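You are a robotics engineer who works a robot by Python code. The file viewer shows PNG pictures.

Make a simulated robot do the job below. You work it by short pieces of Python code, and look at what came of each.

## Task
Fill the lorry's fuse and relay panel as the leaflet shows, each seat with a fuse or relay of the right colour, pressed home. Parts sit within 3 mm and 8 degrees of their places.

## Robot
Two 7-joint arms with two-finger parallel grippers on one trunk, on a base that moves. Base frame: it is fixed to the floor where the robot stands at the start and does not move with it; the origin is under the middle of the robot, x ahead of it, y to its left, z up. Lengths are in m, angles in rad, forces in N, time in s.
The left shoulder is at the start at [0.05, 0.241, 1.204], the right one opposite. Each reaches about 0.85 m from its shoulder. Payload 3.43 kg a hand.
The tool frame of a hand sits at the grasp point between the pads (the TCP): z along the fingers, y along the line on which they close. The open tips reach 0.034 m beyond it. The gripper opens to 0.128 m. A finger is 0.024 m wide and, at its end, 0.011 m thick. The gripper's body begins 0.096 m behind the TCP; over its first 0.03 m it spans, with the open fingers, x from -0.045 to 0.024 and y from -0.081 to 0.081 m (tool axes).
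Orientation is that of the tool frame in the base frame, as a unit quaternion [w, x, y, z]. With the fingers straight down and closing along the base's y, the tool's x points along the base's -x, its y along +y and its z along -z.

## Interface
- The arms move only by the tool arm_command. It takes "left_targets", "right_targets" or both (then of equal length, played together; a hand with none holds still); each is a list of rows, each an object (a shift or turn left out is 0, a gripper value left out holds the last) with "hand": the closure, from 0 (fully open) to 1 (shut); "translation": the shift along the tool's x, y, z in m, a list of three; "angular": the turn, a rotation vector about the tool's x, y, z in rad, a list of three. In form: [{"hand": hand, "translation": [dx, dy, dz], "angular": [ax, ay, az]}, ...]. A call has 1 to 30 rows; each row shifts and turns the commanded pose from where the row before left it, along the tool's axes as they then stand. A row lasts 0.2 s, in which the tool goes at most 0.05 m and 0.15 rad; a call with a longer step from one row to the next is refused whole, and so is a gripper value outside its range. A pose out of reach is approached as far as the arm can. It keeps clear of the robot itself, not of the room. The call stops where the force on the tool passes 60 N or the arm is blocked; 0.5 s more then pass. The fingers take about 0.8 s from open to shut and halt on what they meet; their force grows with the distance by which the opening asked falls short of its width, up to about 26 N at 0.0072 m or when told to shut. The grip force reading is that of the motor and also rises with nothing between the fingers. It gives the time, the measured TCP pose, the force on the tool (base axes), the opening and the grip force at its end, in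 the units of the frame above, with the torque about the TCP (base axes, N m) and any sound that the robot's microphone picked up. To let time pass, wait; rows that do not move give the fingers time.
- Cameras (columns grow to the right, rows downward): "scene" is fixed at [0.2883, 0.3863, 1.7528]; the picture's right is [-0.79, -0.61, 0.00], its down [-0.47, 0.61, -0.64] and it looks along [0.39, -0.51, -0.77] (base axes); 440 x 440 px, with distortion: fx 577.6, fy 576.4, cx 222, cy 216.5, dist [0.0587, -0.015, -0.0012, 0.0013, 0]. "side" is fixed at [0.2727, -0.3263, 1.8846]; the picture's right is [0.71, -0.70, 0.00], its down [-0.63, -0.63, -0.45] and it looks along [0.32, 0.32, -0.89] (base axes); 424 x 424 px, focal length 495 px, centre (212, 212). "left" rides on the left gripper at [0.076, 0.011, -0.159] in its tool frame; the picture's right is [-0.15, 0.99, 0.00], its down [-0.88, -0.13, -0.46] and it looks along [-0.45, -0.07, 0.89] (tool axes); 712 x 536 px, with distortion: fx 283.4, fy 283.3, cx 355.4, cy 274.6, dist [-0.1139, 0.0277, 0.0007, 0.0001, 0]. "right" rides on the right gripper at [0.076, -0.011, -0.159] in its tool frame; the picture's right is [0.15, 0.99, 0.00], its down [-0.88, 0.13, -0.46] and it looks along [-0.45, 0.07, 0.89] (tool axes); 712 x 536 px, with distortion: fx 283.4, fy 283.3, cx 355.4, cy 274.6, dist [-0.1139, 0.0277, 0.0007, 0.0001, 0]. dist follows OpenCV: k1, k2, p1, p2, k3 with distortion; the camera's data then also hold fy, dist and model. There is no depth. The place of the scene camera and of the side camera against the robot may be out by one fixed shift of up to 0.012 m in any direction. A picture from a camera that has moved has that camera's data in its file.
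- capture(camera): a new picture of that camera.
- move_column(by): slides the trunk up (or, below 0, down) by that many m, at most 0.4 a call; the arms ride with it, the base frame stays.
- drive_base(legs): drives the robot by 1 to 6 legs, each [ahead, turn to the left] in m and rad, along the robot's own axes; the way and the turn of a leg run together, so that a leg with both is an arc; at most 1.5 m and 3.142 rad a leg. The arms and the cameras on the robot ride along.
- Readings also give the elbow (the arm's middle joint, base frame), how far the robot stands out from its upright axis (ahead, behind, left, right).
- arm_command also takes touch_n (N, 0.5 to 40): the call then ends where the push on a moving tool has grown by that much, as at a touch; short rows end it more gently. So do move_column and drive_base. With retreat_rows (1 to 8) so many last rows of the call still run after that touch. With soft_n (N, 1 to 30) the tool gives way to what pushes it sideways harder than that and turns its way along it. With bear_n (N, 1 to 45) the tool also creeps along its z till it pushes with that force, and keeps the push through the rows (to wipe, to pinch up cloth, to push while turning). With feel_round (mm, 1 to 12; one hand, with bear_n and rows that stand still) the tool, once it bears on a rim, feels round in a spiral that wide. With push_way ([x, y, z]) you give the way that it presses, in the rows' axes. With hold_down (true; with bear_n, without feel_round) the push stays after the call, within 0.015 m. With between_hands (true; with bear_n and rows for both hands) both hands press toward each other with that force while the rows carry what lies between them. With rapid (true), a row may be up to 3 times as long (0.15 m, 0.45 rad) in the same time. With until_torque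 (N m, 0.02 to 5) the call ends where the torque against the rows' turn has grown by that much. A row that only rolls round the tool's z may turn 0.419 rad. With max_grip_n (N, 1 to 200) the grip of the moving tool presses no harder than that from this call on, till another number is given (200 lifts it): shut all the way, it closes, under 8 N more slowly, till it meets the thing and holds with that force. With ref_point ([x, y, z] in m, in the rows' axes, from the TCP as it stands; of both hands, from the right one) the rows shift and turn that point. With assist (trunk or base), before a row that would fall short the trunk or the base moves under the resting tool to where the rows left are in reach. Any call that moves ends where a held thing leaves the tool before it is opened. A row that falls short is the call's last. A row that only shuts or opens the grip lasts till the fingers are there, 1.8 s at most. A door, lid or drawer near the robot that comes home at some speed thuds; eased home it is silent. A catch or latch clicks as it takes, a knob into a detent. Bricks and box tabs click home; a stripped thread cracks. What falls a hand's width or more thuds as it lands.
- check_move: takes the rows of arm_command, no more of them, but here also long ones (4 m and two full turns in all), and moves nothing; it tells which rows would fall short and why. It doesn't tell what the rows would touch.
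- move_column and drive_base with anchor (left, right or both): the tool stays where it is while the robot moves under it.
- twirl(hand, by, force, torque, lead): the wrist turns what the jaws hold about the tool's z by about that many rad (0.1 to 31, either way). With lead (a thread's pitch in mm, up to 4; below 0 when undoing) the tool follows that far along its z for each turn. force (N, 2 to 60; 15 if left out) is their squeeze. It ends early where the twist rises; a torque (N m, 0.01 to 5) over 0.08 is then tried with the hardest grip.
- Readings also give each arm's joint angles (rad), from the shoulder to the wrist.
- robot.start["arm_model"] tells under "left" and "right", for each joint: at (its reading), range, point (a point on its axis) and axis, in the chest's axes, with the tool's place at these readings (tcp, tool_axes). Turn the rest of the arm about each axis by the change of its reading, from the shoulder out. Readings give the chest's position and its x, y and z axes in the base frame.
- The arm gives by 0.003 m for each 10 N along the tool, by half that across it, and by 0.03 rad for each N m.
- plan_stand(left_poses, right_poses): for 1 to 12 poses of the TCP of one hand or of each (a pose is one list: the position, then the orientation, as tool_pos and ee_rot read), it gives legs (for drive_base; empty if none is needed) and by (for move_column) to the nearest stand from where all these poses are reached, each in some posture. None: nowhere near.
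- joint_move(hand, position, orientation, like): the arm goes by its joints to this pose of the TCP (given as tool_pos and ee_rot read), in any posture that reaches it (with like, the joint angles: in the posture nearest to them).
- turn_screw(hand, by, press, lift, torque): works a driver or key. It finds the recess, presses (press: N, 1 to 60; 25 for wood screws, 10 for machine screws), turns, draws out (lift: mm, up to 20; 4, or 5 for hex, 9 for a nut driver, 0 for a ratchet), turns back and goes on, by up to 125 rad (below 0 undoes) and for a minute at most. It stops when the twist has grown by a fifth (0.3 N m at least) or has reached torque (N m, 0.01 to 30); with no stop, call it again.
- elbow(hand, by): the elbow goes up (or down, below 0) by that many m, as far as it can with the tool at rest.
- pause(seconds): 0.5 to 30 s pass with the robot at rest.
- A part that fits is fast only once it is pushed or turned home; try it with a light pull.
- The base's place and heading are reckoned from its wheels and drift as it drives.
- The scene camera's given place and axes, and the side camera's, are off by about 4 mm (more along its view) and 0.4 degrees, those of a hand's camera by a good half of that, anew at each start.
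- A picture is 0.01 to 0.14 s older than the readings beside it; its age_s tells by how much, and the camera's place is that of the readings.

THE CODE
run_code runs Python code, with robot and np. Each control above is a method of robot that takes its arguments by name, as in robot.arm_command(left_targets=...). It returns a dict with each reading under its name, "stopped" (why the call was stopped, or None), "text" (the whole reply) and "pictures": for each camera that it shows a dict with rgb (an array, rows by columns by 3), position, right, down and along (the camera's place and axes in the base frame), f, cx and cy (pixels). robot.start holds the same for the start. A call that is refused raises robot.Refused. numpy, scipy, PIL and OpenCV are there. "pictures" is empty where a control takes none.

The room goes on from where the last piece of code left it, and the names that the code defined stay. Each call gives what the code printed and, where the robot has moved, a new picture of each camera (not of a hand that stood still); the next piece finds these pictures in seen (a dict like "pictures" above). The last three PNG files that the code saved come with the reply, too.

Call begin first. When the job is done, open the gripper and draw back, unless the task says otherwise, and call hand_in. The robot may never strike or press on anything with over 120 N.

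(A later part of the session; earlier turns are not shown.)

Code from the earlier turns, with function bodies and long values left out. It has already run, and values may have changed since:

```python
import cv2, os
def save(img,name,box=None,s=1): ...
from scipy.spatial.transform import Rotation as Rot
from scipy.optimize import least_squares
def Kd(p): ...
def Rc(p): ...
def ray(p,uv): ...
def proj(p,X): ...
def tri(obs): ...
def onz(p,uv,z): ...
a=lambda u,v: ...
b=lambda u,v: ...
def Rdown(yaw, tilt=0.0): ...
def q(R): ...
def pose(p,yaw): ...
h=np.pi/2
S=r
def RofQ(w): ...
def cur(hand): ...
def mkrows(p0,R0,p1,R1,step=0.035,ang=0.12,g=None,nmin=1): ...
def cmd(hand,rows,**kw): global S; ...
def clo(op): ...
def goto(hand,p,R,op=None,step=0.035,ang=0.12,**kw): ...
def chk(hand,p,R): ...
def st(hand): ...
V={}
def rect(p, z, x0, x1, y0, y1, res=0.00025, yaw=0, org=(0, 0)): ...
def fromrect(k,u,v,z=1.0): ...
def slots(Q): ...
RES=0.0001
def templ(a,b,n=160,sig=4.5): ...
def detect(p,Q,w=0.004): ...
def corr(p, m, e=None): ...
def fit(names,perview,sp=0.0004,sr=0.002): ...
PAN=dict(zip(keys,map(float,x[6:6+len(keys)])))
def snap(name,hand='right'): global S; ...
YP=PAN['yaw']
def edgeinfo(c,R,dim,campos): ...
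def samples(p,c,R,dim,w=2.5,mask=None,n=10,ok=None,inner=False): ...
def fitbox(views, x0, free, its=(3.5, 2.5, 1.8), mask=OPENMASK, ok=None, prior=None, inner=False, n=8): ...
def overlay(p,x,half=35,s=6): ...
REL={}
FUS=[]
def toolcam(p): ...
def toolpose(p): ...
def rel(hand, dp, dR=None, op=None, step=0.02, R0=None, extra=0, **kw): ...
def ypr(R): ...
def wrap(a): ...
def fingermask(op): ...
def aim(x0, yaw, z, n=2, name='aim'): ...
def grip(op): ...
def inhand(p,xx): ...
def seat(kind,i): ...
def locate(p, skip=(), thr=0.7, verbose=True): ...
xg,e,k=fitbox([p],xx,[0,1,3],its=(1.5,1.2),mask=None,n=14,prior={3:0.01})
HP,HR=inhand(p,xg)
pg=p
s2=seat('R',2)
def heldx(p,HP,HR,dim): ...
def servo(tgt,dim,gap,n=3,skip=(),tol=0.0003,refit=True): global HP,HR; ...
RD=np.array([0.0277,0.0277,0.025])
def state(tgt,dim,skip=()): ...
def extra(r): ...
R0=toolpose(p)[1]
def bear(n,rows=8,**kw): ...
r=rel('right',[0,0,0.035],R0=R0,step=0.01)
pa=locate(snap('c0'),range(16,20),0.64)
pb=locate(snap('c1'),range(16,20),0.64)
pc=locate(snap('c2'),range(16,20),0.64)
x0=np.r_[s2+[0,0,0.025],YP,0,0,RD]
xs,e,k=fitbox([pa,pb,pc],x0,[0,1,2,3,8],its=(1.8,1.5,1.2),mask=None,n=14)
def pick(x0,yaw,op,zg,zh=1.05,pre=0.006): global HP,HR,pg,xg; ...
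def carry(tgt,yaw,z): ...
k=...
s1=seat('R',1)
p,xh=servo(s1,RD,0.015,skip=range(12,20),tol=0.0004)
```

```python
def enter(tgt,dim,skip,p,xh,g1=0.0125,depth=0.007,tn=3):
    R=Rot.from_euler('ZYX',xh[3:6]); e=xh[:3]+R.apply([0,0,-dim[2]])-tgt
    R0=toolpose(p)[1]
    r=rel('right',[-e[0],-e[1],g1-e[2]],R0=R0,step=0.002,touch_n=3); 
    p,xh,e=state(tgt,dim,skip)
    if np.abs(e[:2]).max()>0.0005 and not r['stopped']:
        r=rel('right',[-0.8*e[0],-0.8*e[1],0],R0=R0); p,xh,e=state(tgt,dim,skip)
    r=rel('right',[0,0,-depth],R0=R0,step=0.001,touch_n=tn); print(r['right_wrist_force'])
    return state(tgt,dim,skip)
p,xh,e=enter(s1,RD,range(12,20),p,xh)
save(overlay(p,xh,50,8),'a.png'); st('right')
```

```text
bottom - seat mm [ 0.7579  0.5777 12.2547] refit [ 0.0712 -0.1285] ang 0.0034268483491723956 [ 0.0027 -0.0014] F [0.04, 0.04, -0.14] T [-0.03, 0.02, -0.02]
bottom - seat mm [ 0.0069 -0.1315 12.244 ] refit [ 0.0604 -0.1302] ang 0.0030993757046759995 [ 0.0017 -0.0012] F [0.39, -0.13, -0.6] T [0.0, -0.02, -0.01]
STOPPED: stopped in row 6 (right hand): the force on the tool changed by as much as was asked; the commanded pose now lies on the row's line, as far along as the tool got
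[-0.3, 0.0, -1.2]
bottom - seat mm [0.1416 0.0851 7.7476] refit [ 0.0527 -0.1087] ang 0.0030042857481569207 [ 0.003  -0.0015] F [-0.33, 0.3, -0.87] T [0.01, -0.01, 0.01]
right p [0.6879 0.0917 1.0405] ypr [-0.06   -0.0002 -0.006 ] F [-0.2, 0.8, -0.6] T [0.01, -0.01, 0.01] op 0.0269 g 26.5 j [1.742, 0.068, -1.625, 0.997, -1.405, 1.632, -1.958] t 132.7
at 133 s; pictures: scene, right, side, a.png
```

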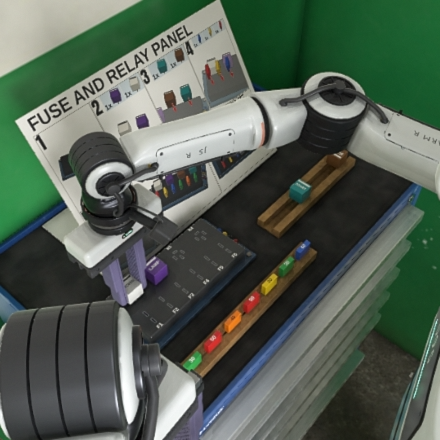

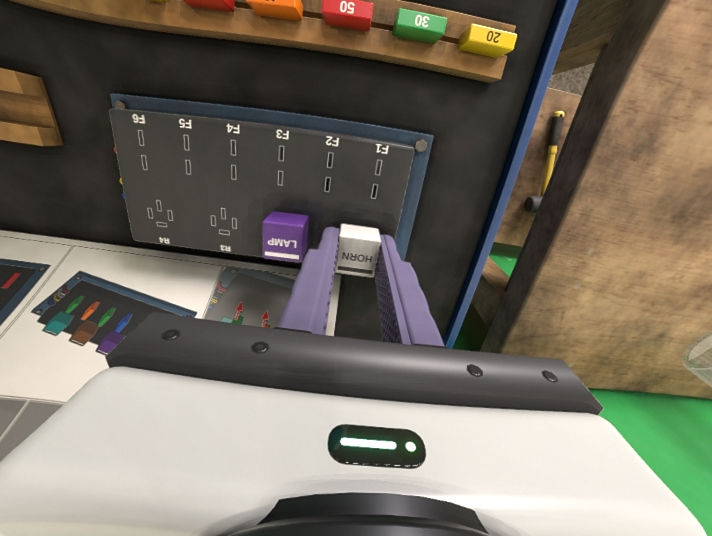

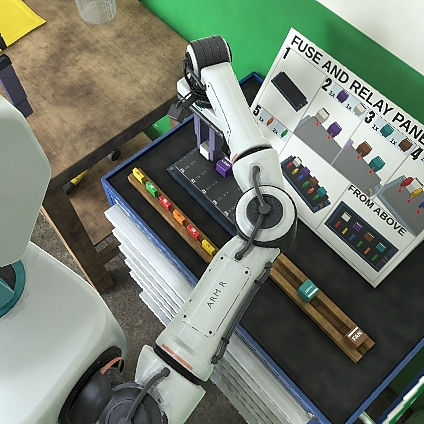

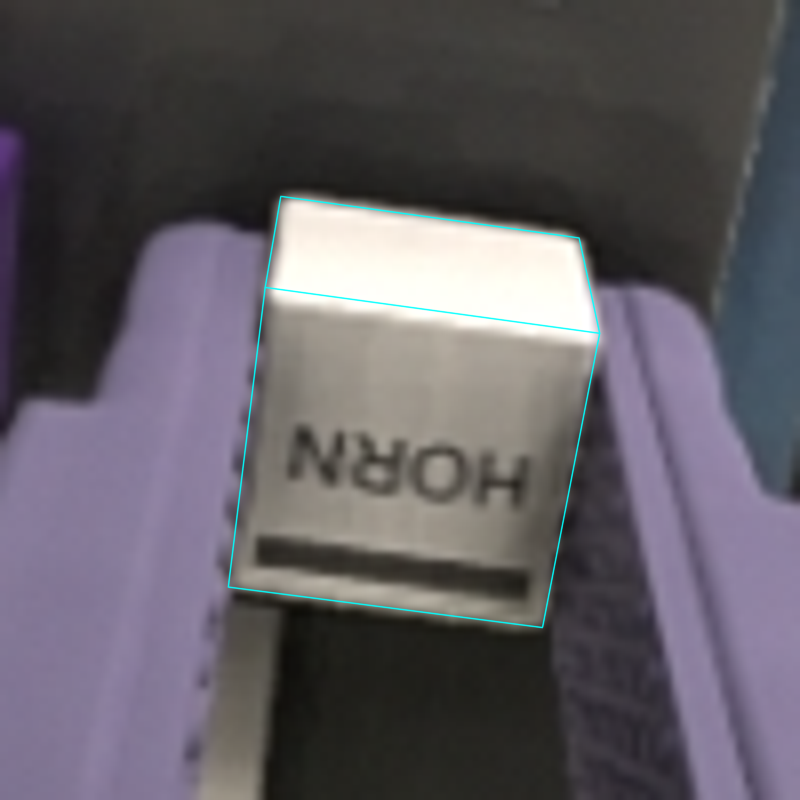

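```python
def press(tgt,dim,skip,f1=23,f2=30):
    r=bear(f1,10); p,xh,e=state(tgt,dim,skip)
    r=bear(f2,8); p,xh,e=state(tgt,dim,skip)
    r=bear(3,7)
    return p,xh,e
def release(p,op):
    grip(op); st('right')
    r=rel('right',[0,0,0.04],R0=toolpose(p)[1],step=0.01); extra(r)
p,xh,e=press(s1,RD,range(12,20))
if e[2]<0.003:
    release(p,0.036)
    pa=locate(snap('c0'),range(12,20),0.64)
    x0=np.r_[s1+[0,0,0.0253],YP,0,0,RD]
    save(overlay(pa,x0,60,6),'a.png')
```

```text
>> heard: snap
bear 23 [0.6872, 0.0914, 1.0325] [-0.17, -1.11, 15.57] [-0.6, -1.6, 22.7] [-0.12, 0.18, 0.0] 134.9
bottom - seat mm [ 0.114   0.074  -0.1481] refit [ 0.0899 -0.1358] ang 0.002219594049098106 [-0.0023  0.0014] F [-0.13, -1.45, 22.36] T [-0.07, 0.18, 0.05]
bear 30 [0.6871, 0.0914, 1.0323] [0.18, -1.84, 28.56] [-0.3, -3.2, 29.0] [-0.06, 0.07, 0.02] 137.2
bottom - seat mm [ 0.236   0.0744 -0.3836] refit [ 0.1008 -0.1166] ang 0.0014390700016804203 [-0.0064  0.0029] F [-0.44, -2.23, 28.8] T [-0.11, 0.08, 0.03]
bear 3 [0.6873, 0.0914, 1.0323] [-1.01, -1.26, 7.14] [-1.5, -1.2, 3.4] [0.06, -0.13, 0.0] 139.3
right p [0.6881 0.092  1.0309] ypr [-0.06   -0.004   0.0001] F [0.6, 0.4, 0.3] T [-0.01, -0.02, -0.02] op 0.036 g 0.1 j [1.726, 0.075, -1.63, 1.016, -1.419, 1.613, -1.948] t 140.1
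  slots 18 rms px 0.072 corr [ 0.6354 -0.0113 -1.3992 -0.0479  1.1004 -0.1633]
at 142 s; pictures: scene, right, side, a.png
```

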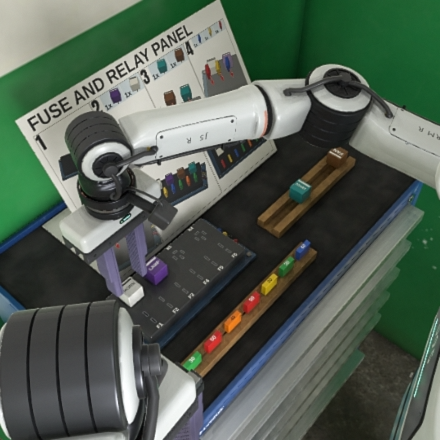

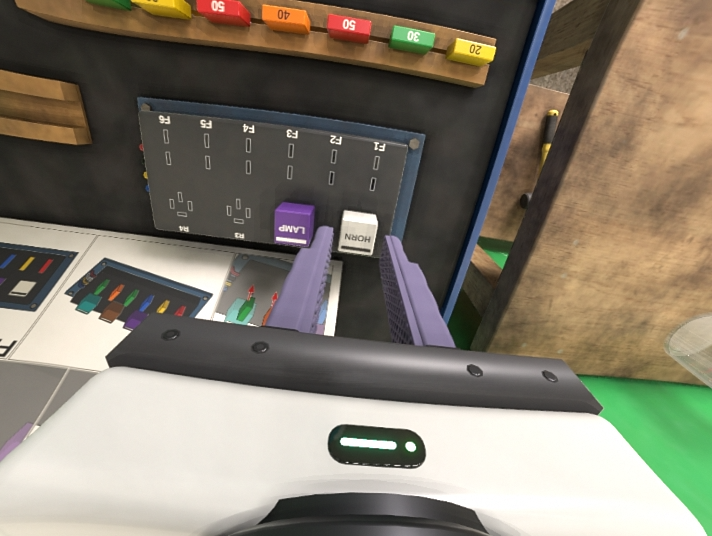

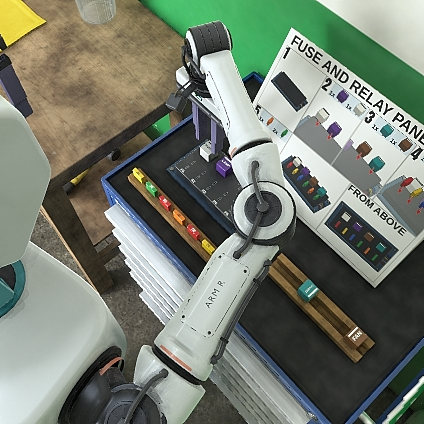

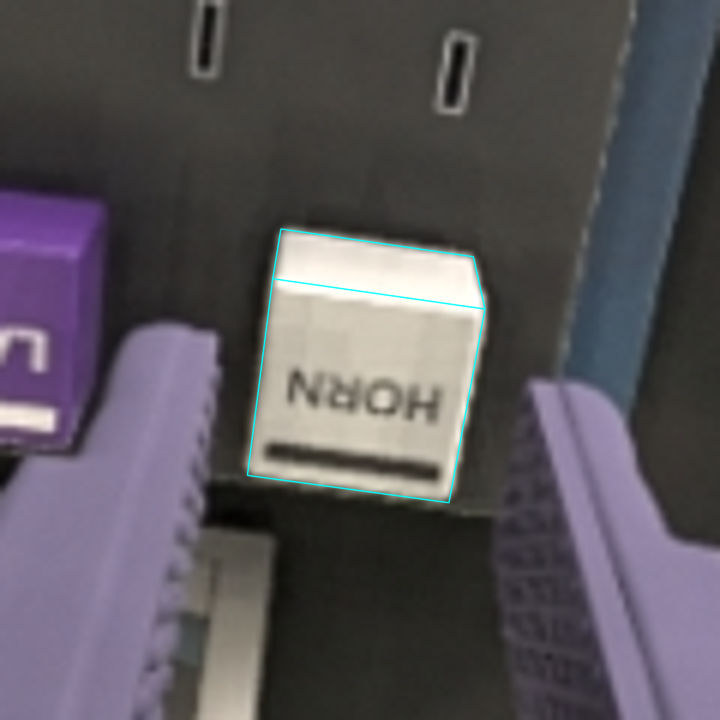

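```python
REL['teal'][3]=YP
pick(REL['teal'],YP-h,0.044,1.016)
s4=seat('R',4); carry(s4,YP,1.051); sk=list(range(12,20))+list(range(24,28))
p,xh=servo(s4,RD,0.015,skip=sk,tol=0.0006,n=2)
save(np.hstack([overlay(pg,xg,50,6),overlay(p,xh,50,6)]),'a.png'); st('right')
p,xh,e=enter(s4,RD,sk,p,xh)
```

```text
part [ 0.605  -0.2525  1.0002 -0.0568] 0.11 85 err mm [-1.6836  0.5597  0.4189] mrad [ 1.937   1.786  -9.4096]
part [ 0.6047 -0.2521  1.0002 -0.0545] 0.19 85 err mm [-0.1206  0.1653 -1.3212] mrad [2.4783 1.6267 0.8846]
part [ 0.6049 -0.2534  1.0002 -0.048 ] 0.24 85 err mm [ 0.1314 -0.5587 -1.1326] mrad [-3.4531 -3.489   3.0166]
part [ 0.604  -0.2533  1.0002 -0.0477] 0.14 85 err mm [-0.1658  0.9781  2.0966] mrad [-3.8362 -3.4255 -0.186 ]
part [ 0.6047 -0.2523  1.0002 -0.052 ] 0.1 85 err mm [-0.0922  1.0753  1.083 ] mrad [3.7457 1.2902 2.9924]
right p [ 0.6039 -0.2538  1.0151] ypr [-1.6302 -0.0042  0.0015] F [0.4, 0.8, 0.1] T [-0.02, 0.03, -0.01] op 0.0271 g 25.8 j [1.815, 1.23, -1.705, 1.981, -1.459, 1.628, -0.569] t 154.3
in hand [0.0009 0.0003 0.015 ] [-1.5805  0.0013 -0.0037] 0.1552658464682858 83
[-0.2, 0.3, 0.6]
  slots 16 rms px 0.057 corr [-0.2507 -0.4988 -1.2239  0.9573 -1.1357 -0.6532]
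  refit mm [0.1498 0.082 ] 0.22 86
err mm [-0.9127  0.8763 -6.1283] mrad [ -1.9563  -5.6302 -15.5614] F [0.2, 0.5, -0.4]
  slots 16 rms px 0.08 corr [ 0.4674 -0.6607 -0.3186  0.2455 -1.3881  0.6785]
  refit mm [0.1492 0.0269] 0.29 83
err mm [ 0.9303 -0.4315  0.4517] mrad [ 6.39   -0.9518  2.6754] F [-0.3, 1.6, -0.1]
  slots 16 rms px 0.085 corr [-0.1085 -0.4668 -1.8669  0.7812 -1.2459  0.6213]
  refit mm [0.2169 0.0681] 0.26 85
err mm [0.1562 0.2784 0.9607] mrad [ 4.2895 -0.6957  1.8377] F [-0.7, 0.3, -0.1]
right p [ 0.679  -0.0647  1.0458] ypr [-0.068  -0.0041 -0.0019] F [-0.7, 0.3, -0.1] T [0.03, 0.01, -0.01] op 0.0271 g 26.1 j [1.77, 0.572, -1.614, 1.496, -1.414, 1.649, -1.953] t 163.1
bottom - seat mm [-0.2499 -0.4301 13.1264] refit [0.2066 0.067 ] ang -0.0022679344186551376 [ 0.0029 -0.    ] F [0.09, -0.02, -0.6] T [-0.01, -0.01, -0.02]
STOPPED: stopped in row 6 (right hand): the force on the tool changed by as much as was asked; the commanded pose now lies on the row's line, as far along as the tool got
[0.4, -1.3, 0.1]
bottom - seat mm [-0.2721  0.1032  9.3262] refit [0.0788 0.0423] ang -0.0025653876105291573 [0.0066 0.001 ] F [0.31, -0.05, -0.12] T [0.01, -0.03, 0.02]
at 166 s; pictures: scene, right, side, a.png
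```

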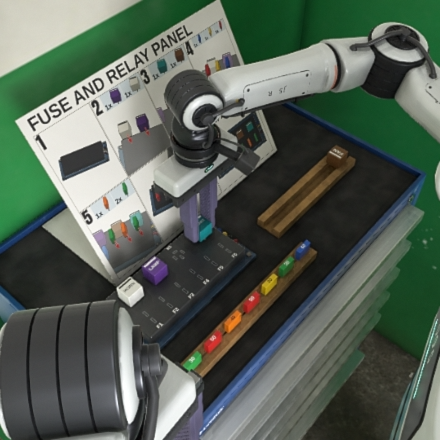

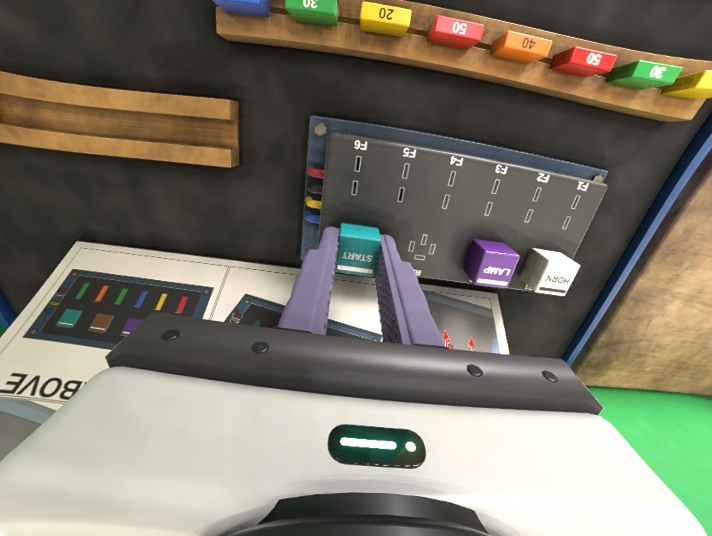

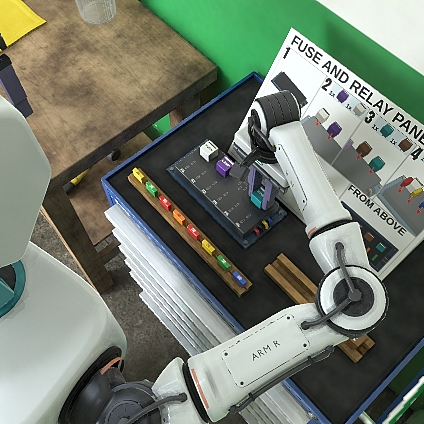

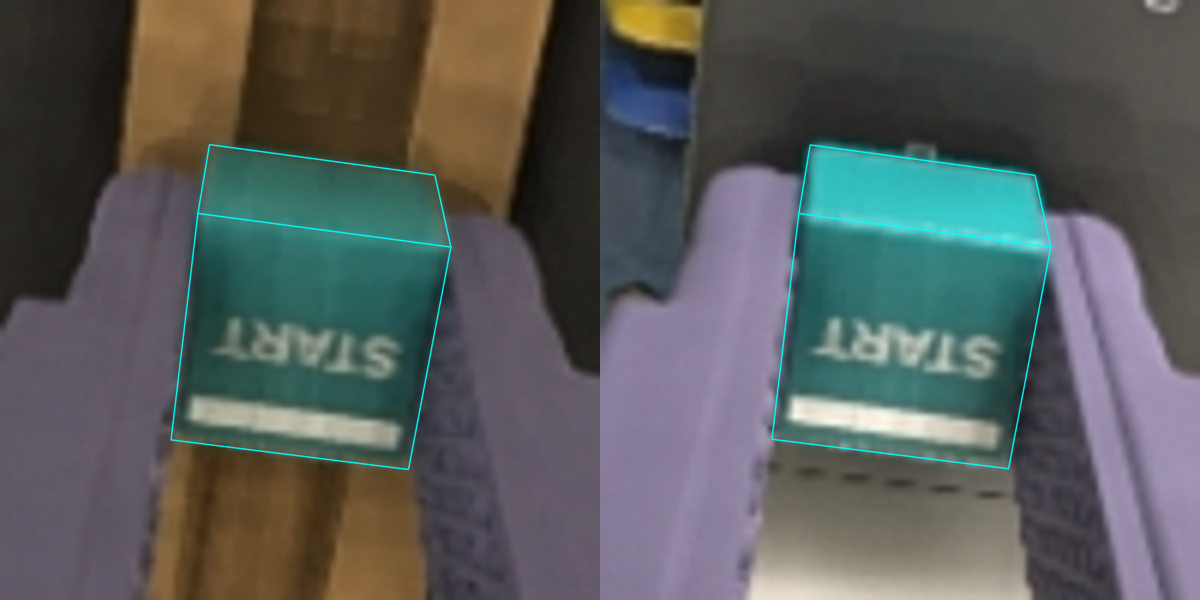

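```python
p,xh,e=press(s4,RD,sk)
if e[2]<0.003:
    release(p,0.036)
    pa=locate(snap('c0'),sk,0.64)
    x0=np.r_[s4+[0,0,0.0253],YP,0,0,RD]
    save(overlay(pa,x0,60,6),'a.png')
```

```text
>> heard: snap
bear 23 [0.6782, -0.0632, 1.033] [-0.35, -2.42, 16.42] [-1.2, -3.3, 21.5] [-0.25, 0.17, 0.01] 168.6
bottom - seat mm [-0.1272  0.0722  0.8017] refit [0.2295 0.0586] ang -0.00443147439577718 [-0.0021 -0.0023] F [-0.65, -2.79, 22.01] T [-0.22, 0.18, 0.0]
bear 30 [0.6781, -0.0632, 1.0328] [-0.73, -4.61, 28.58] [-0.7, -5.0, 29.6] [-0.25, 0.14, 0.0] 171.0
bottom - seat mm [0.0954 0.1086 0.557 ] refit [0.2723 0.0291] ang -0.0044446999818070765 [-0.0026 -0.0066] F [-1.12, -4.78, 30.02] T [-0.26, 0.15, 0.01]
bear 3 [0.6782, -0.0632, 1.0328] [-0.03, -2.84, 7.38] [0.0, -2.0, 3.9] [-0.06, -0.16, -0.01] 173.0
right p [ 0.6782 -0.0632  1.033 ] ypr [-0.0721 -0.0079  0.0043] F [-0.6, -0.4, -0.3] T [0.02, 0.01, -0.03] op 0.0359 g 0.1 j [1.744, 0.583, -1.614, 1.517, -1.438, 1.623, -1.943] t 174.2
  slots 14 rms px 0.08 corr [-0.0679 -0.3467 -1.4561  1.2772 -0.8195 -0.6268]
at 176 s; pictures: scene, right, side, a.png
```

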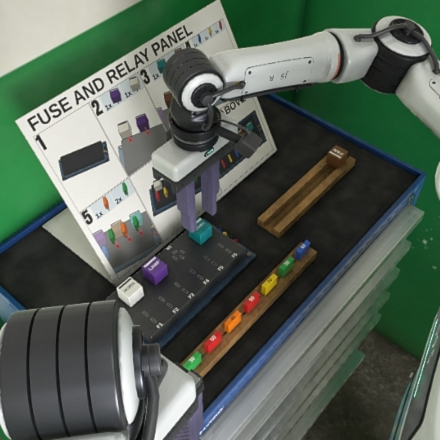

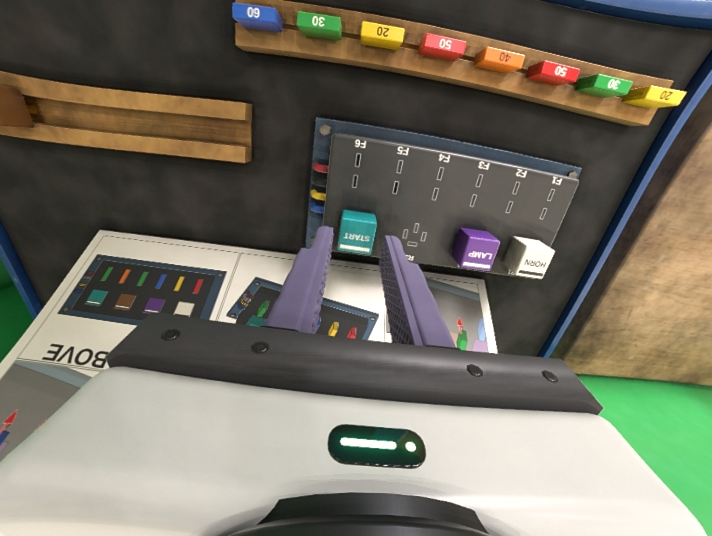

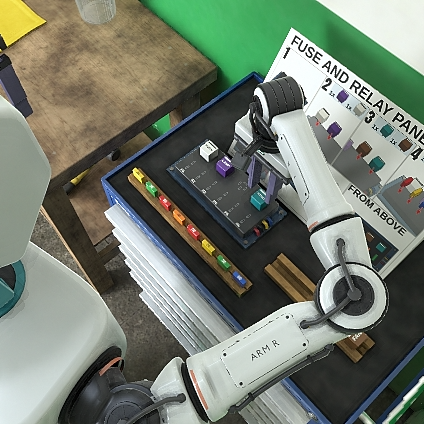

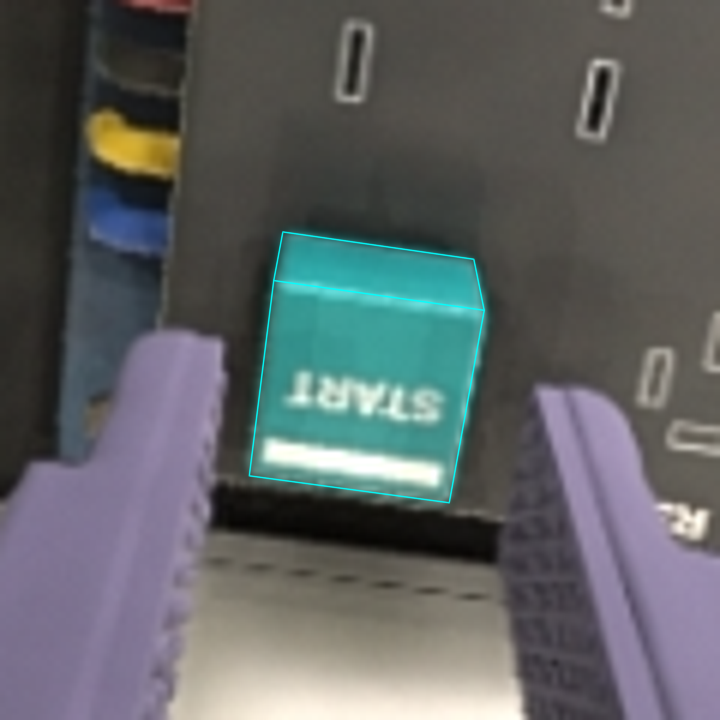

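```python
REL['brown'][3]=YP
pick(REL['brown'],YP-3*h,0.044,1.016)
s3=seat('R',3); carry(s3,YP,1.051); sk=list(range(12,28))
p,xh=servo(s3,RD,0.015,skip=sk,tol=0.0006,n=2)
save(np.hstack([overlay(pg,xg,50,6),overlay(p,xh,50,6)]),'a.png'); st('right')
p,xh,e=enter(s3,RD,sk,p,xh)
```

```text
part [ 0.5979 -0.3675  1.0002 -0.0464] 0.23 71 err mm [ 0.228  -0.5677  0.6252] mrad [-0.4096 -3.3639 -7.616 ]
part [ 0.5977 -0.3691  1.0002 -0.0567] 0.3 70 err mm [-0.5058 -0.0479  0.3767] mrad [8.97   1.8777 3.0995]
part [ 0.5973 -0.3691  1.0002 -0.0498] 0.27 74 err mm [ 0.5003  1.1836 -0.9657] mrad [-4.6743  2.3814  4.291 ]
part [ 0.598  -0.3706  1.0002 -0.0497] 0.18 57 err mm [-1.1652 -1.915   0.2112] mrad [-3.8494  4.5042  2.6857]
part [ 0.5977 -0.3699  1.0002 -0.0603] 0.14 53 err mm [-0.4166 -0.2204  0.2814] mrad [ 0.3159 -3.4991  2.3379]
right p [ 0.596  -0.3699  1.0156] ypr [1.5128 0.0015 0.0042] F [-0.3, -0.8, -0.4] T [0.01, 0.01, -0.01] op 0.027 g 25.6 j [1.895, 1.497, -1.763, 1.897, -1.504, 1.691, 2.225] t 193.4
in hand [0.0004 0.0005 0.0155] [ 1.5377 -0.0033 -0.0004] 0.1933553230984313 51
[-0.3, 0.1, -0.4]
  slots 12 rms px 0.072 corr [ 0.1049 -0.0102 -1.0082 -0.5215 -0.4773 -0.8289]
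  refit mm [ 0.3427 -0.1279] 0.26 72
err mm [-0.0326 -0.3946 -2.6191] mrad [ -3.2251  -1.1276 -29.6467] F [0.4, 0.9, -0.3]
  slots 12 rms px 0.064 corr [ 0.2042  0.0056  1.1569 -0.3309 -0.313  -0.2879]
  refit mm [ 0.2906 -0.1742] 0.23 69
err mm [ 0.7215  0.1599 -0.0831] mrad [-2.5118 -2.0492 -2.9318] F [0.1, 0.4, 0.0]
  slots 12 rms px 0.067 corr [ 0.1797 -0.061   0.7163  0.1096 -0.2442 -0.0924]
  refit mm [ 0.3352 -0.1811] 0.23 71
err mm [-0.7226  0.3233 -0.0214] mrad [ 3.0214  4.1517 -3.8946] F [-0.1, -0.1, -0.1]
right p [ 0.6814 -0.0117  1.0477] ypr [-0.088  -0.004   0.0002] F [-0.1, -0.1, -0.1] T [0.01, -0.02, 0.02] op 0.027 g 26.1 j [1.684, 0.419, -1.504, 1.377, -1.494, 1.7, -1.894] t 208.1
bottom - seat mm [-0.6555 -0.0202 11.6869] refit [ 0.3151 -0.1618] ang 0.002962714538469413 [-0.0034  0.0034] F [-0.18, 0.08, -0.24] T [0.0, 0.0, -0.03]
bottom - seat mm [ 0.1655  0.0005 11.5718] refit [ 0.3159 -0.1697] ang 0.0034778022586756663 [-0.0036  0.003 ] F [-0.07, 0.15, -0.06] T [0.03, 0.0, -0.01]
STOPPED: stopped in row 4 (right hand): the force on the tool changed by as much as was asked; the commanded pose now lies on the row's line, as far along as the tool got
[-0.2, -0.7, 0.8]
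bottom - seat mm [ 0.2481 -0.0374 11.3671] refit [ 0.3291 -0.173 ] ang 0.00361303738708596 [-0.0038  0.0029] F [-0.09, 0.04, 0.57] T [-0.02, 0.01, -0.03]
at 212 s; pictures: scene, right, side, a.png
```

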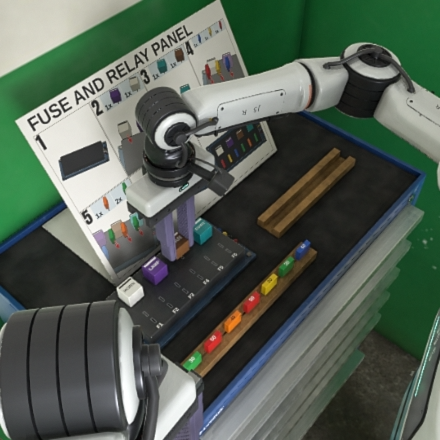

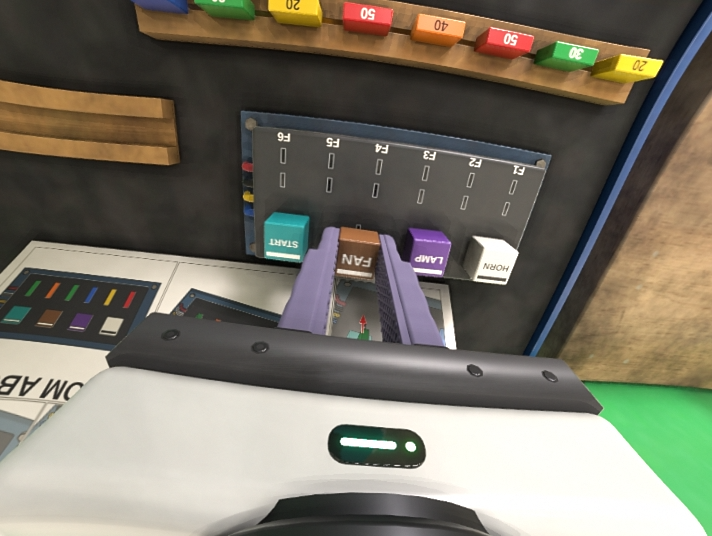

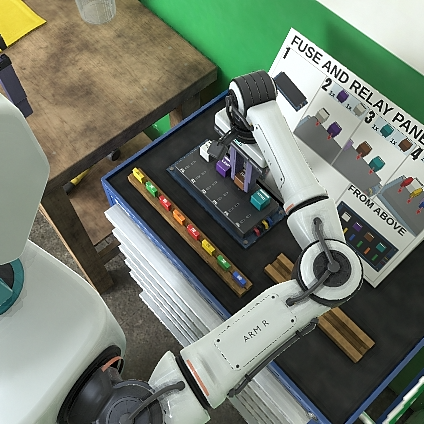

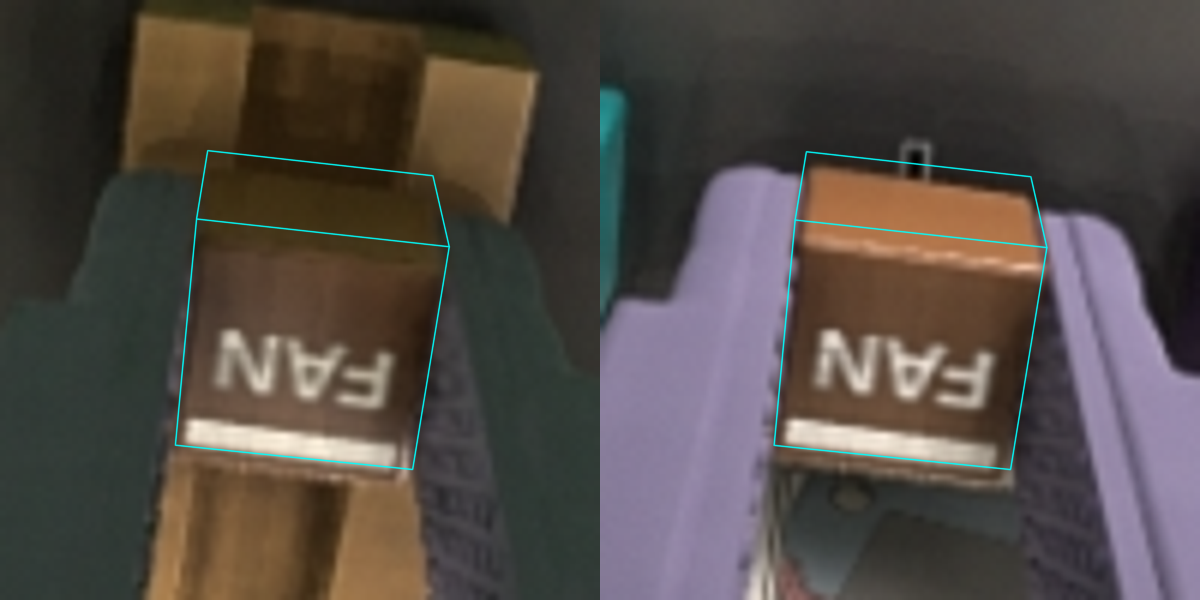

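```python
rel('right',[0,0,0.004],R0=toolpose(p)[1])
p=locate(snap('h'),sk,0.64)
HP=np.array([-0.0019,0.0003,0.0161]); HR=Rdown(h+0.0)*Rot.identity() if False else Rot.from_euler('z',0)*Rdown(0).inv()
xh=heldx(p,HP,HR,RD)
xf,e,k=fitbox([p],xh,[0,1,3],its=(1.5,1.2,1.2),mask=None,n=14,prior={3:0.004}); print((xf-xh)[:4],e,k)
HP,HR=inhand(p,xf); print(HP,ypr(HR))
p,xh=servo(s3,RD,0.015,skip=sk,tol=0.0006,n=2)
save(overlay(p,xh,50,8),'a.png'); st('right')
```

```text
slots 12 rms px 0.076 corr [ 0.2501  0.091  -0.5038 -0.0232  0.6033  0.2871]
[ 0.0005 -0.0001  0.      0.0284] 0.212465858701131 82
[-0.0024  0.0002  0.0161] [-0.0284 -0.     -0.0001]
  slots 12 rms px 0.076 corr [ 0.6963  0.0675 -0.5475 -0.0283  0.5715  0.3538]
  refit mm [-0.0044  0.0101] 0.21 80
err mm [-2.6656  0.2504 -0.3185] mrad [-0.2889  2.7455  1.0881] F [0.4, 0.1, 0.0]
  slots 12 rms px 0.065 corr [ 0.141  -0.1299 -2.3318  0.3533  0.6564 -0.5153]
  refit mm [-0.1106  0.0063] 0.21 83
err mm [-0.1911 -0.0219 -0.0224] mrad [ 5.3039 -2.1926  2.1357] F [-0.1, 0.4, -1.3]
right p [ 0.6799 -0.0101  1.0477] ypr [-0.088   0.0036 -0.0082] F [-0.1, 0.4, -1.3] T [0.0, 0.02, -0.04] op 0.027 g 25.9 j [1.684, 0.415, -1.504, 1.377, -1.489, 1.707, -1.888] t 214.8
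at 215 s; pictures: scene, right, side, a.png
```

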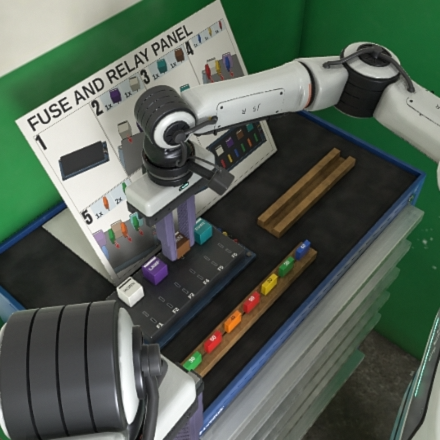

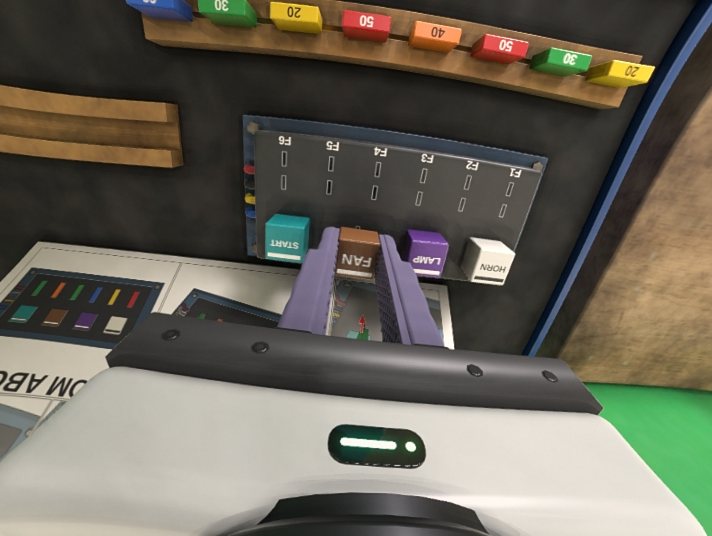

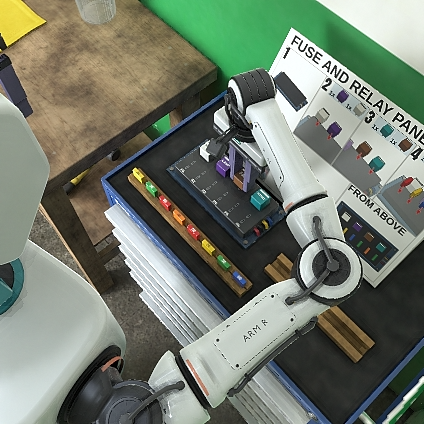

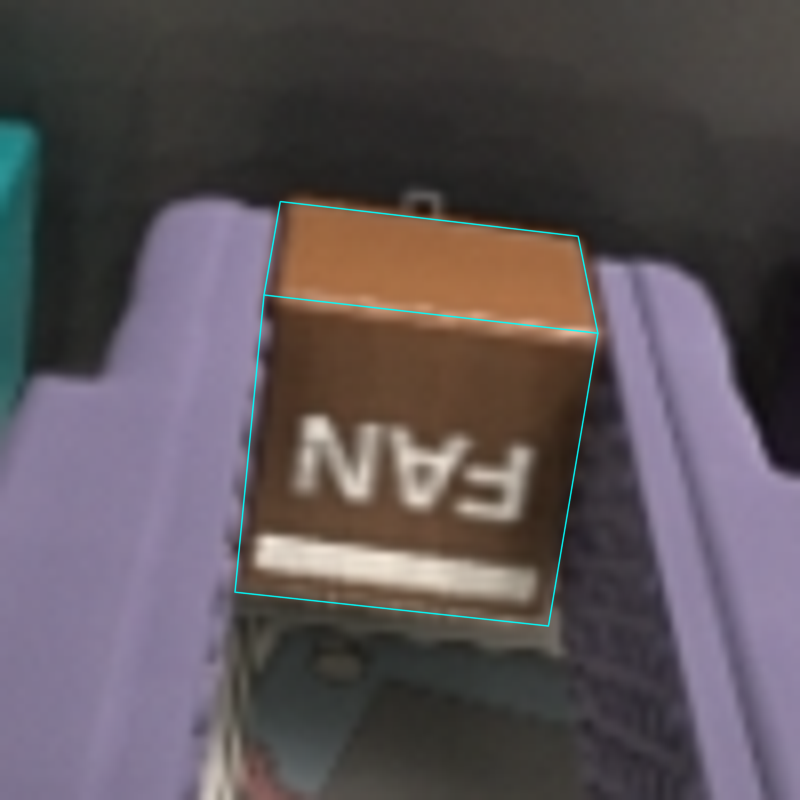

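```python
HR=Rdown(0.004).inv()
p,xh=servo(s3,RD,0.015,skip=sk,tol=0.0006,n=2)
p,xh,e=enter(s3,RD,sk,p,xh)
save(overlay(p,xh,50,8),'a.png'); st('right')
```

```text
slots 12 rms px 0.066 corr [ 0.1166 -0.0916 -2.5996  0.3295  0.6258 -0.5206]
  refit mm [-0.1228  0.1717] 0.36 83
err mm [-0.17   -0.1847 -0.1241] mrad [ 5.2921 -2.0699 34.8091] F [-0.5, -0.6, 0.3]
  slots 12 rms px 0.064 corr [ 0.2755 -0.1221 -0.7777  0.8885 -0.2736  0.0812]
  refit mm [-0.1517  0.205 ] 0.36 82
err mm [-0.1881 -0.7157  0.139 ] mrad [-1.8249 -3.3561  4.5432] F [0.0, 0.6, -0.7]
  slots 12 rms px 0.061 corr [ 0.0396 -0.1932 -1.1233  0.3546 -0.8167 -0.633 ]
  refit mm [-0.1424  0.1957] 0.36 83
err mm [0.5591 0.0046 0.2817] mrad [-0.9251 -3.5936 -3.7339] F [0.7, -1.3, 0.2]
bottom - seat mm [ 0.0351 -0.7374 13.5769] refit [-0.1378  0.2135] ang 0.0036376255347949638 [0.0023 0.0007] F [0.01, 0.11, -0.34] T [0.01, -0.01, 0.02]
bottom - seat mm [ 0.0418 -0.7905 13.6825] refit [-0.1383  0.2177] ang 0.003612609152594537 [0.0023 0.0007] F [0.16, -0.24, -0.56] T [-0.04, 0.02, 0.0]
STOPPED: stopped in row 7 (right hand): the force on the tool changed by as much as was asked; the commanded pose now lies on the row's line, as far along as the tool got
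[0.4, 0.7, -0.1]
bottom - seat mm [-0.1317  0.1756  8.4241] refit [-0.3006  0.2158] ang 0.0038685100354811652 [0.0017 0.0015] F [0.34, -0.31, -0.03] T [0.01, -0.02, -0.01]
right p [ 0.6796 -0.012   1.0427] ypr [-0.05  0.    0.  ] F [-0.4, 0.3, 0.1] T [0.01, -0.02, -0.01] op 0.027 g 25.9 j [1.672, 0.424, -1.504, 1.389, -1.497, 1.693, -1.923] t 221.8
at 222 s; pictures: scene, right, side, a.png
```

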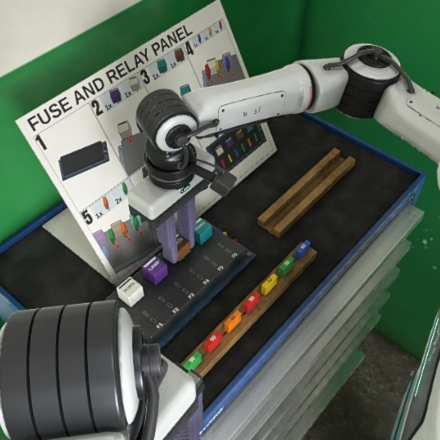

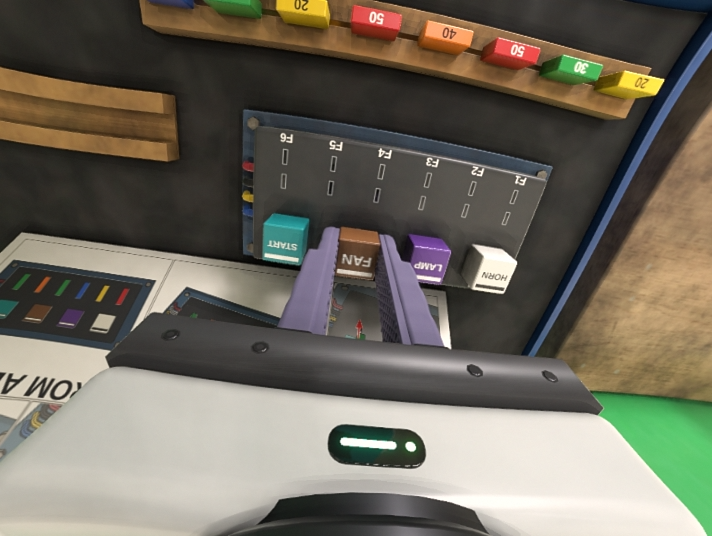

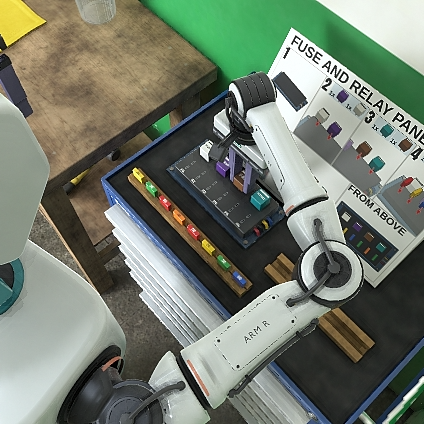

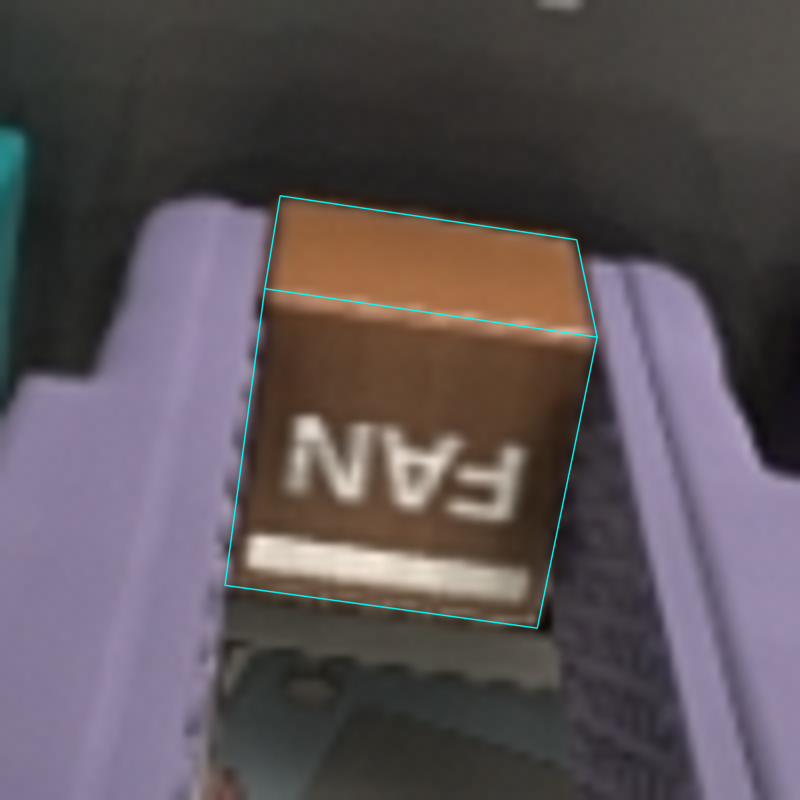

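```python
p,xh,e=press(s3,RD,sk)
if e[2]<0.003:
    release(p,0.035)
    goto('right',(0.65,0.02,1.09),Rdown(YP),op=0.128)
    pa=locate(snap('c0'),sk,0.64)
    save(np.hstack([overlay(pa,np.r_[seat('R',i)+[0,0,0.0253],YP,0,0,RD],30,5) for i in (4,3,2,1)]),'a.png')
```

```text
>> heard: snap
bear 23 [0.6788, -0.0116, 1.0341] [-0.25, -1.99, 16.62] [0.1, -2.5, 21.6] [-0.17, 0.12, 0.02] 224.1
bottom - seat mm [-0.0214  0.1991  0.465 ] refit [-0.1295  0.242 ] ang 0.0029863725097216687 [-0.008   0.0029] F [-0.23, -2.41, 21.63] T [-0.2, 0.13, 0.0]
bear 30 [0.6788, -0.0116, 1.0337] [0.11, -3.39, 28.71] [-1.4, -3.0, 29.1] [-0.2, 0.13, -0.02] 226.3
bottom - seat mm [0.1656 0.189  0.0293] refit [-0.0994  0.2264] ang 0.0023292414495887925 [-0.0098  0.0041] F [-0.37, -3.33, 29.9] T [-0.2, 0.15, -0.02]
bear 3 [0.679, -0.0116, 1.0337] [-0.55, -0.71, 6.78] [0.3, 0.2, 3.0] [0.01, -0.14, -0.04] 228.4
right p [ 0.6792 -0.0121  1.0305] ypr [-0.054  -0.0079  0.0022] F [0.1, 0.5, -0.2] T [0.0, -0.01, -0.01] op 0.035 g 0.1 j [1.655, 0.431, -1.511, 1.408, -1.517, 1.672, -1.915] t 229.2
  slots 12 rms px 0.072 corr [ 0.0093  0.2163 -0.6761 -0.6727 -0.929   0.1442]
at 232 s; pictures: scene, right, side, a.png
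```

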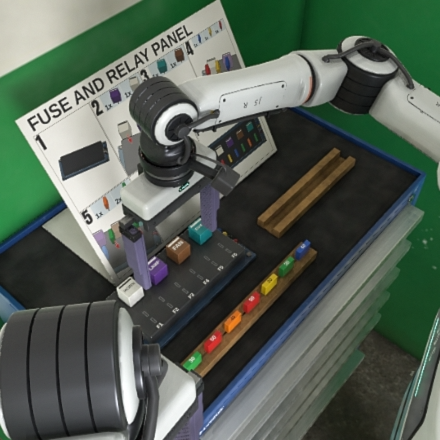

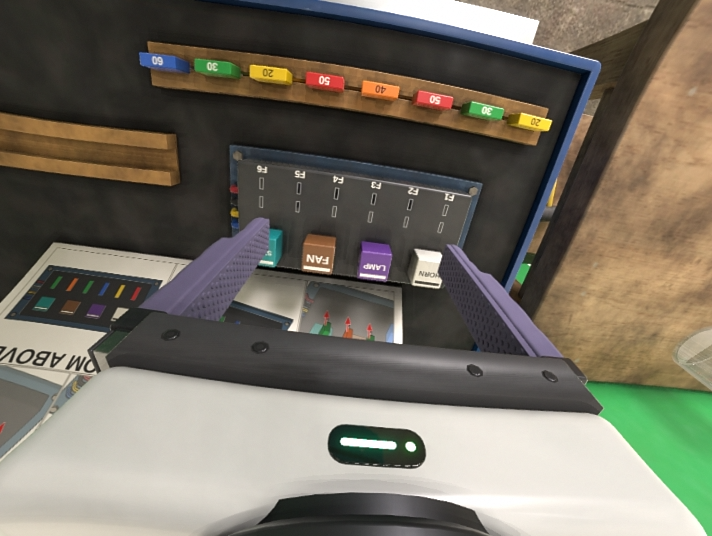

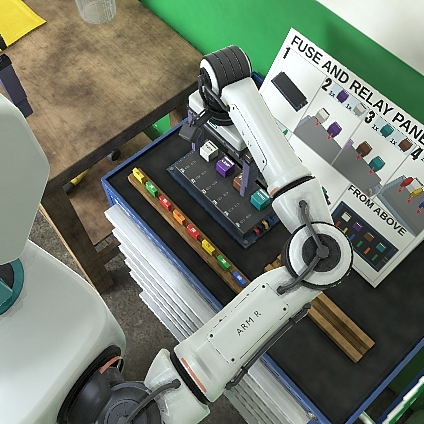

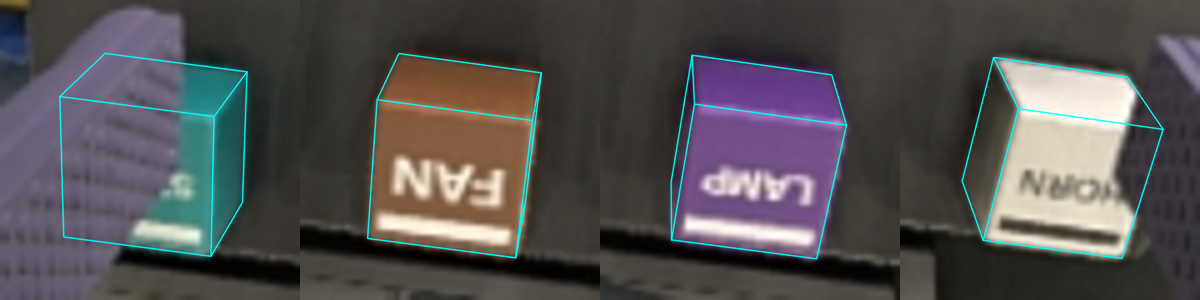

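```python
RP=Rot.from_euler('z',PAN['yaw'])
LAB=[seat('F',i)+RP.apply([-0.0195,0,0]) for i in range(1,7)]
refs=[locate(V[k],(),0.64) for k in ('p0','p1','p2')]
def patch(p,x,ex,ey): return rect(p,PAN['z'],-ex+RES/2,ex-RES/2+1e-9,-ey+RES/2,ey-RES/2+1e-9,RES,PAN['yaw'],x[:2]).astype(np.float32).mean(2)
LT=[np.mean([patch(p,x,0.0035,0.007) for p in refs],0).astype(np.float32) for x in LAB]
def detlab(p,w=0.0025):
    out=[]
    for k,x in enumerate(LAB):
        im=patch(p,x,0.0035+w,0.007+w); m=cv2.matchTemplate(im,LT[k],cv2.TM_CCOEFF_NORMED)
        i,j=np.unravel_index(m.argmax(),m.shape); dx=w-i*RES; dy=w-j*RES
        out.append((k,proj(p,x+RP.apply([dx,dy,0])),float(m.max()),dx,dy))
    return out
print(np.array([d[2:] for d in detlab(pa)])*[1,1000,1000])
def locate(p,skip=(),thr=0.7,verbose=True):
    X,_=slots(PAN); g=[d for d in detect(p,PAN,0.0025) if d[2]>(0.8 if d[0]<12 else thr) and d[0] not in skip]
    gl=[d for d in detlab(p) if d[2]>0.8]
    XX=np.array([X[d[0]] for d in g]+[LAB[d[0]] for d in gl]); uv=np.array([d[1] for d in g+gl]); p=dict(p); p['tp']=toolpose(p)[0]
    def res(e): return np.r_[((proj(corr(p,np.zeros(6),e),XX)-uv)/0.15).ravel(),e[:3]/0.0015,e[3:]/0.0007]
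    s=least_squares(res,np.zeros(6),x_scale=0.001,loss='soft_l1')
    if verbose or len(XX)<5: print('  slots',len(g),'labels',len(gl),'rms px',round(0.15*np.sqrt(np.mean(s.fun[:-6]**2)),3),'corr',s.x*1000)
    return corr(p,np.zeros(6),s.x)
save(np.hstack(LT),'b.png')
FD=np.array([0.0288,0.0086,0.0214])
FX=[np.r_[f[:2],0.997,YP-h,0,0,FD] for f in FUS]
def pickf(i):
    global HR
    pick(FX[i],YP-h,0.024,1.0156,zh=1.047,pre=0.005)
    e=ypr(HR); HR=Rdown(0).inv()*Rot.from_euler('y',(HR.inv()*Rdown(0).inv()).inv().as_rotvec()[1])
    print('HR',ypr(HR),e)
pickf(0)
t=seat('F',3); carry(t,YP,1.056); filled=[3]
def skf(filled): return list(range(12,28))+[2*(i-1)+k for i in filled for k in(0,1)]
p=locate(snap('h'),skf(filled)); xh=heldx(p,HP,HR,FD)
save(np.hstack([overlay(pg,xg,40,8),overlay(p,xh,40,8)]),'a.png'); st('right')
```

```text
slots 22 rms px 0.102 corr [-0.037   0.0131 -0.1964 -0.2081  0.638  -0.3713]
  slots 23 rms px 0.097 corr [ 0.3754 -0.2987 -0.733   0.4809 -0.0706 -0.1077]
  slots 21 rms px 0.069 corr [ 0.3298  0.1987 -0.4102  0.0325  0.5763 -0.069 ]
[[ 0.9899  0.      0.    ]
 [ 0.9901  0.      0.    ]
 [ 0.9747 -0.1     0.    ]
 [ 0.99    0.      0.    ]
 [ 0.9761  0.1     0.    ]
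 [ 0.982   0.1     0.1   ]]
part [ 0.5307 -0.1466  0.997  -1.6521] 0.28 85 err mm [-1.0263 -1.6638 -3.0669] mrad [ 2.0781 -1.9083 -1.5667]
part [ 0.5317 -0.1467  0.997  -1.6323] 0.15 85 err mm [-0.0836  0.9304  1.1869] mrad [ 2.5946 -0.9535  0.2259]
part [ 0.53   -0.1461  0.997  -1.6396] 0.26 85 err mm [-0.238   0.0608  2.016 ] mrad [-8.3537  0.3156  0.2032]
part [ 0.5316 -0.1464  0.997  -1.6348] 0.22 85 err mm [ 1.6622 -0.4046 -1.4118] mrad [-8.0456  0.9833 -0.3991]
part [ 0.5297 -0.1469  0.997  -1.6483] 0.23 85 err mm [-0.3805  0.0801 -0.7338] mrad [ 2.8228 -0.4908  1.009 ]
right p [ 0.5301 -0.1474  1.0149] ypr [-1.6288 -0.0028  0.0001] F [0.2, 0.2, 0.6] T [0.03, 0.01, 0.02] op 0.0077 g 26.0 j [1.71, 1.011, -1.564, 2.227, -1.435, 1.627, -0.099] t 243.0
in hand [0.0005 0.0003 0.0186] [ 0.0227  0.0029 -0.0004] 0.18158238403195065 60
[0.3, 0.1, 0.3]
HR [0.     0.0029 0.    ] [ 0.0227  0.0029 -0.0004]
  slots 10 labels 6 rms px 0.08 corr [ 0.1738 -0.2734 -0.6596  0.429  -0.6596 -1.597 ]
right p [0.6368 0.0351 1.0569] ypr [-0.058   0.0001  0.002 ] F [1.2, -0.7, 0.5] T [0.0, -0.01, -0.01] op 0.0077 g 25.7 j [1.693, 0.33, -1.466, 1.452, -1.471, 1.724, -1.754] t 249.6
at 250 s; pictures: scene, right, side, b.png, a.png
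```

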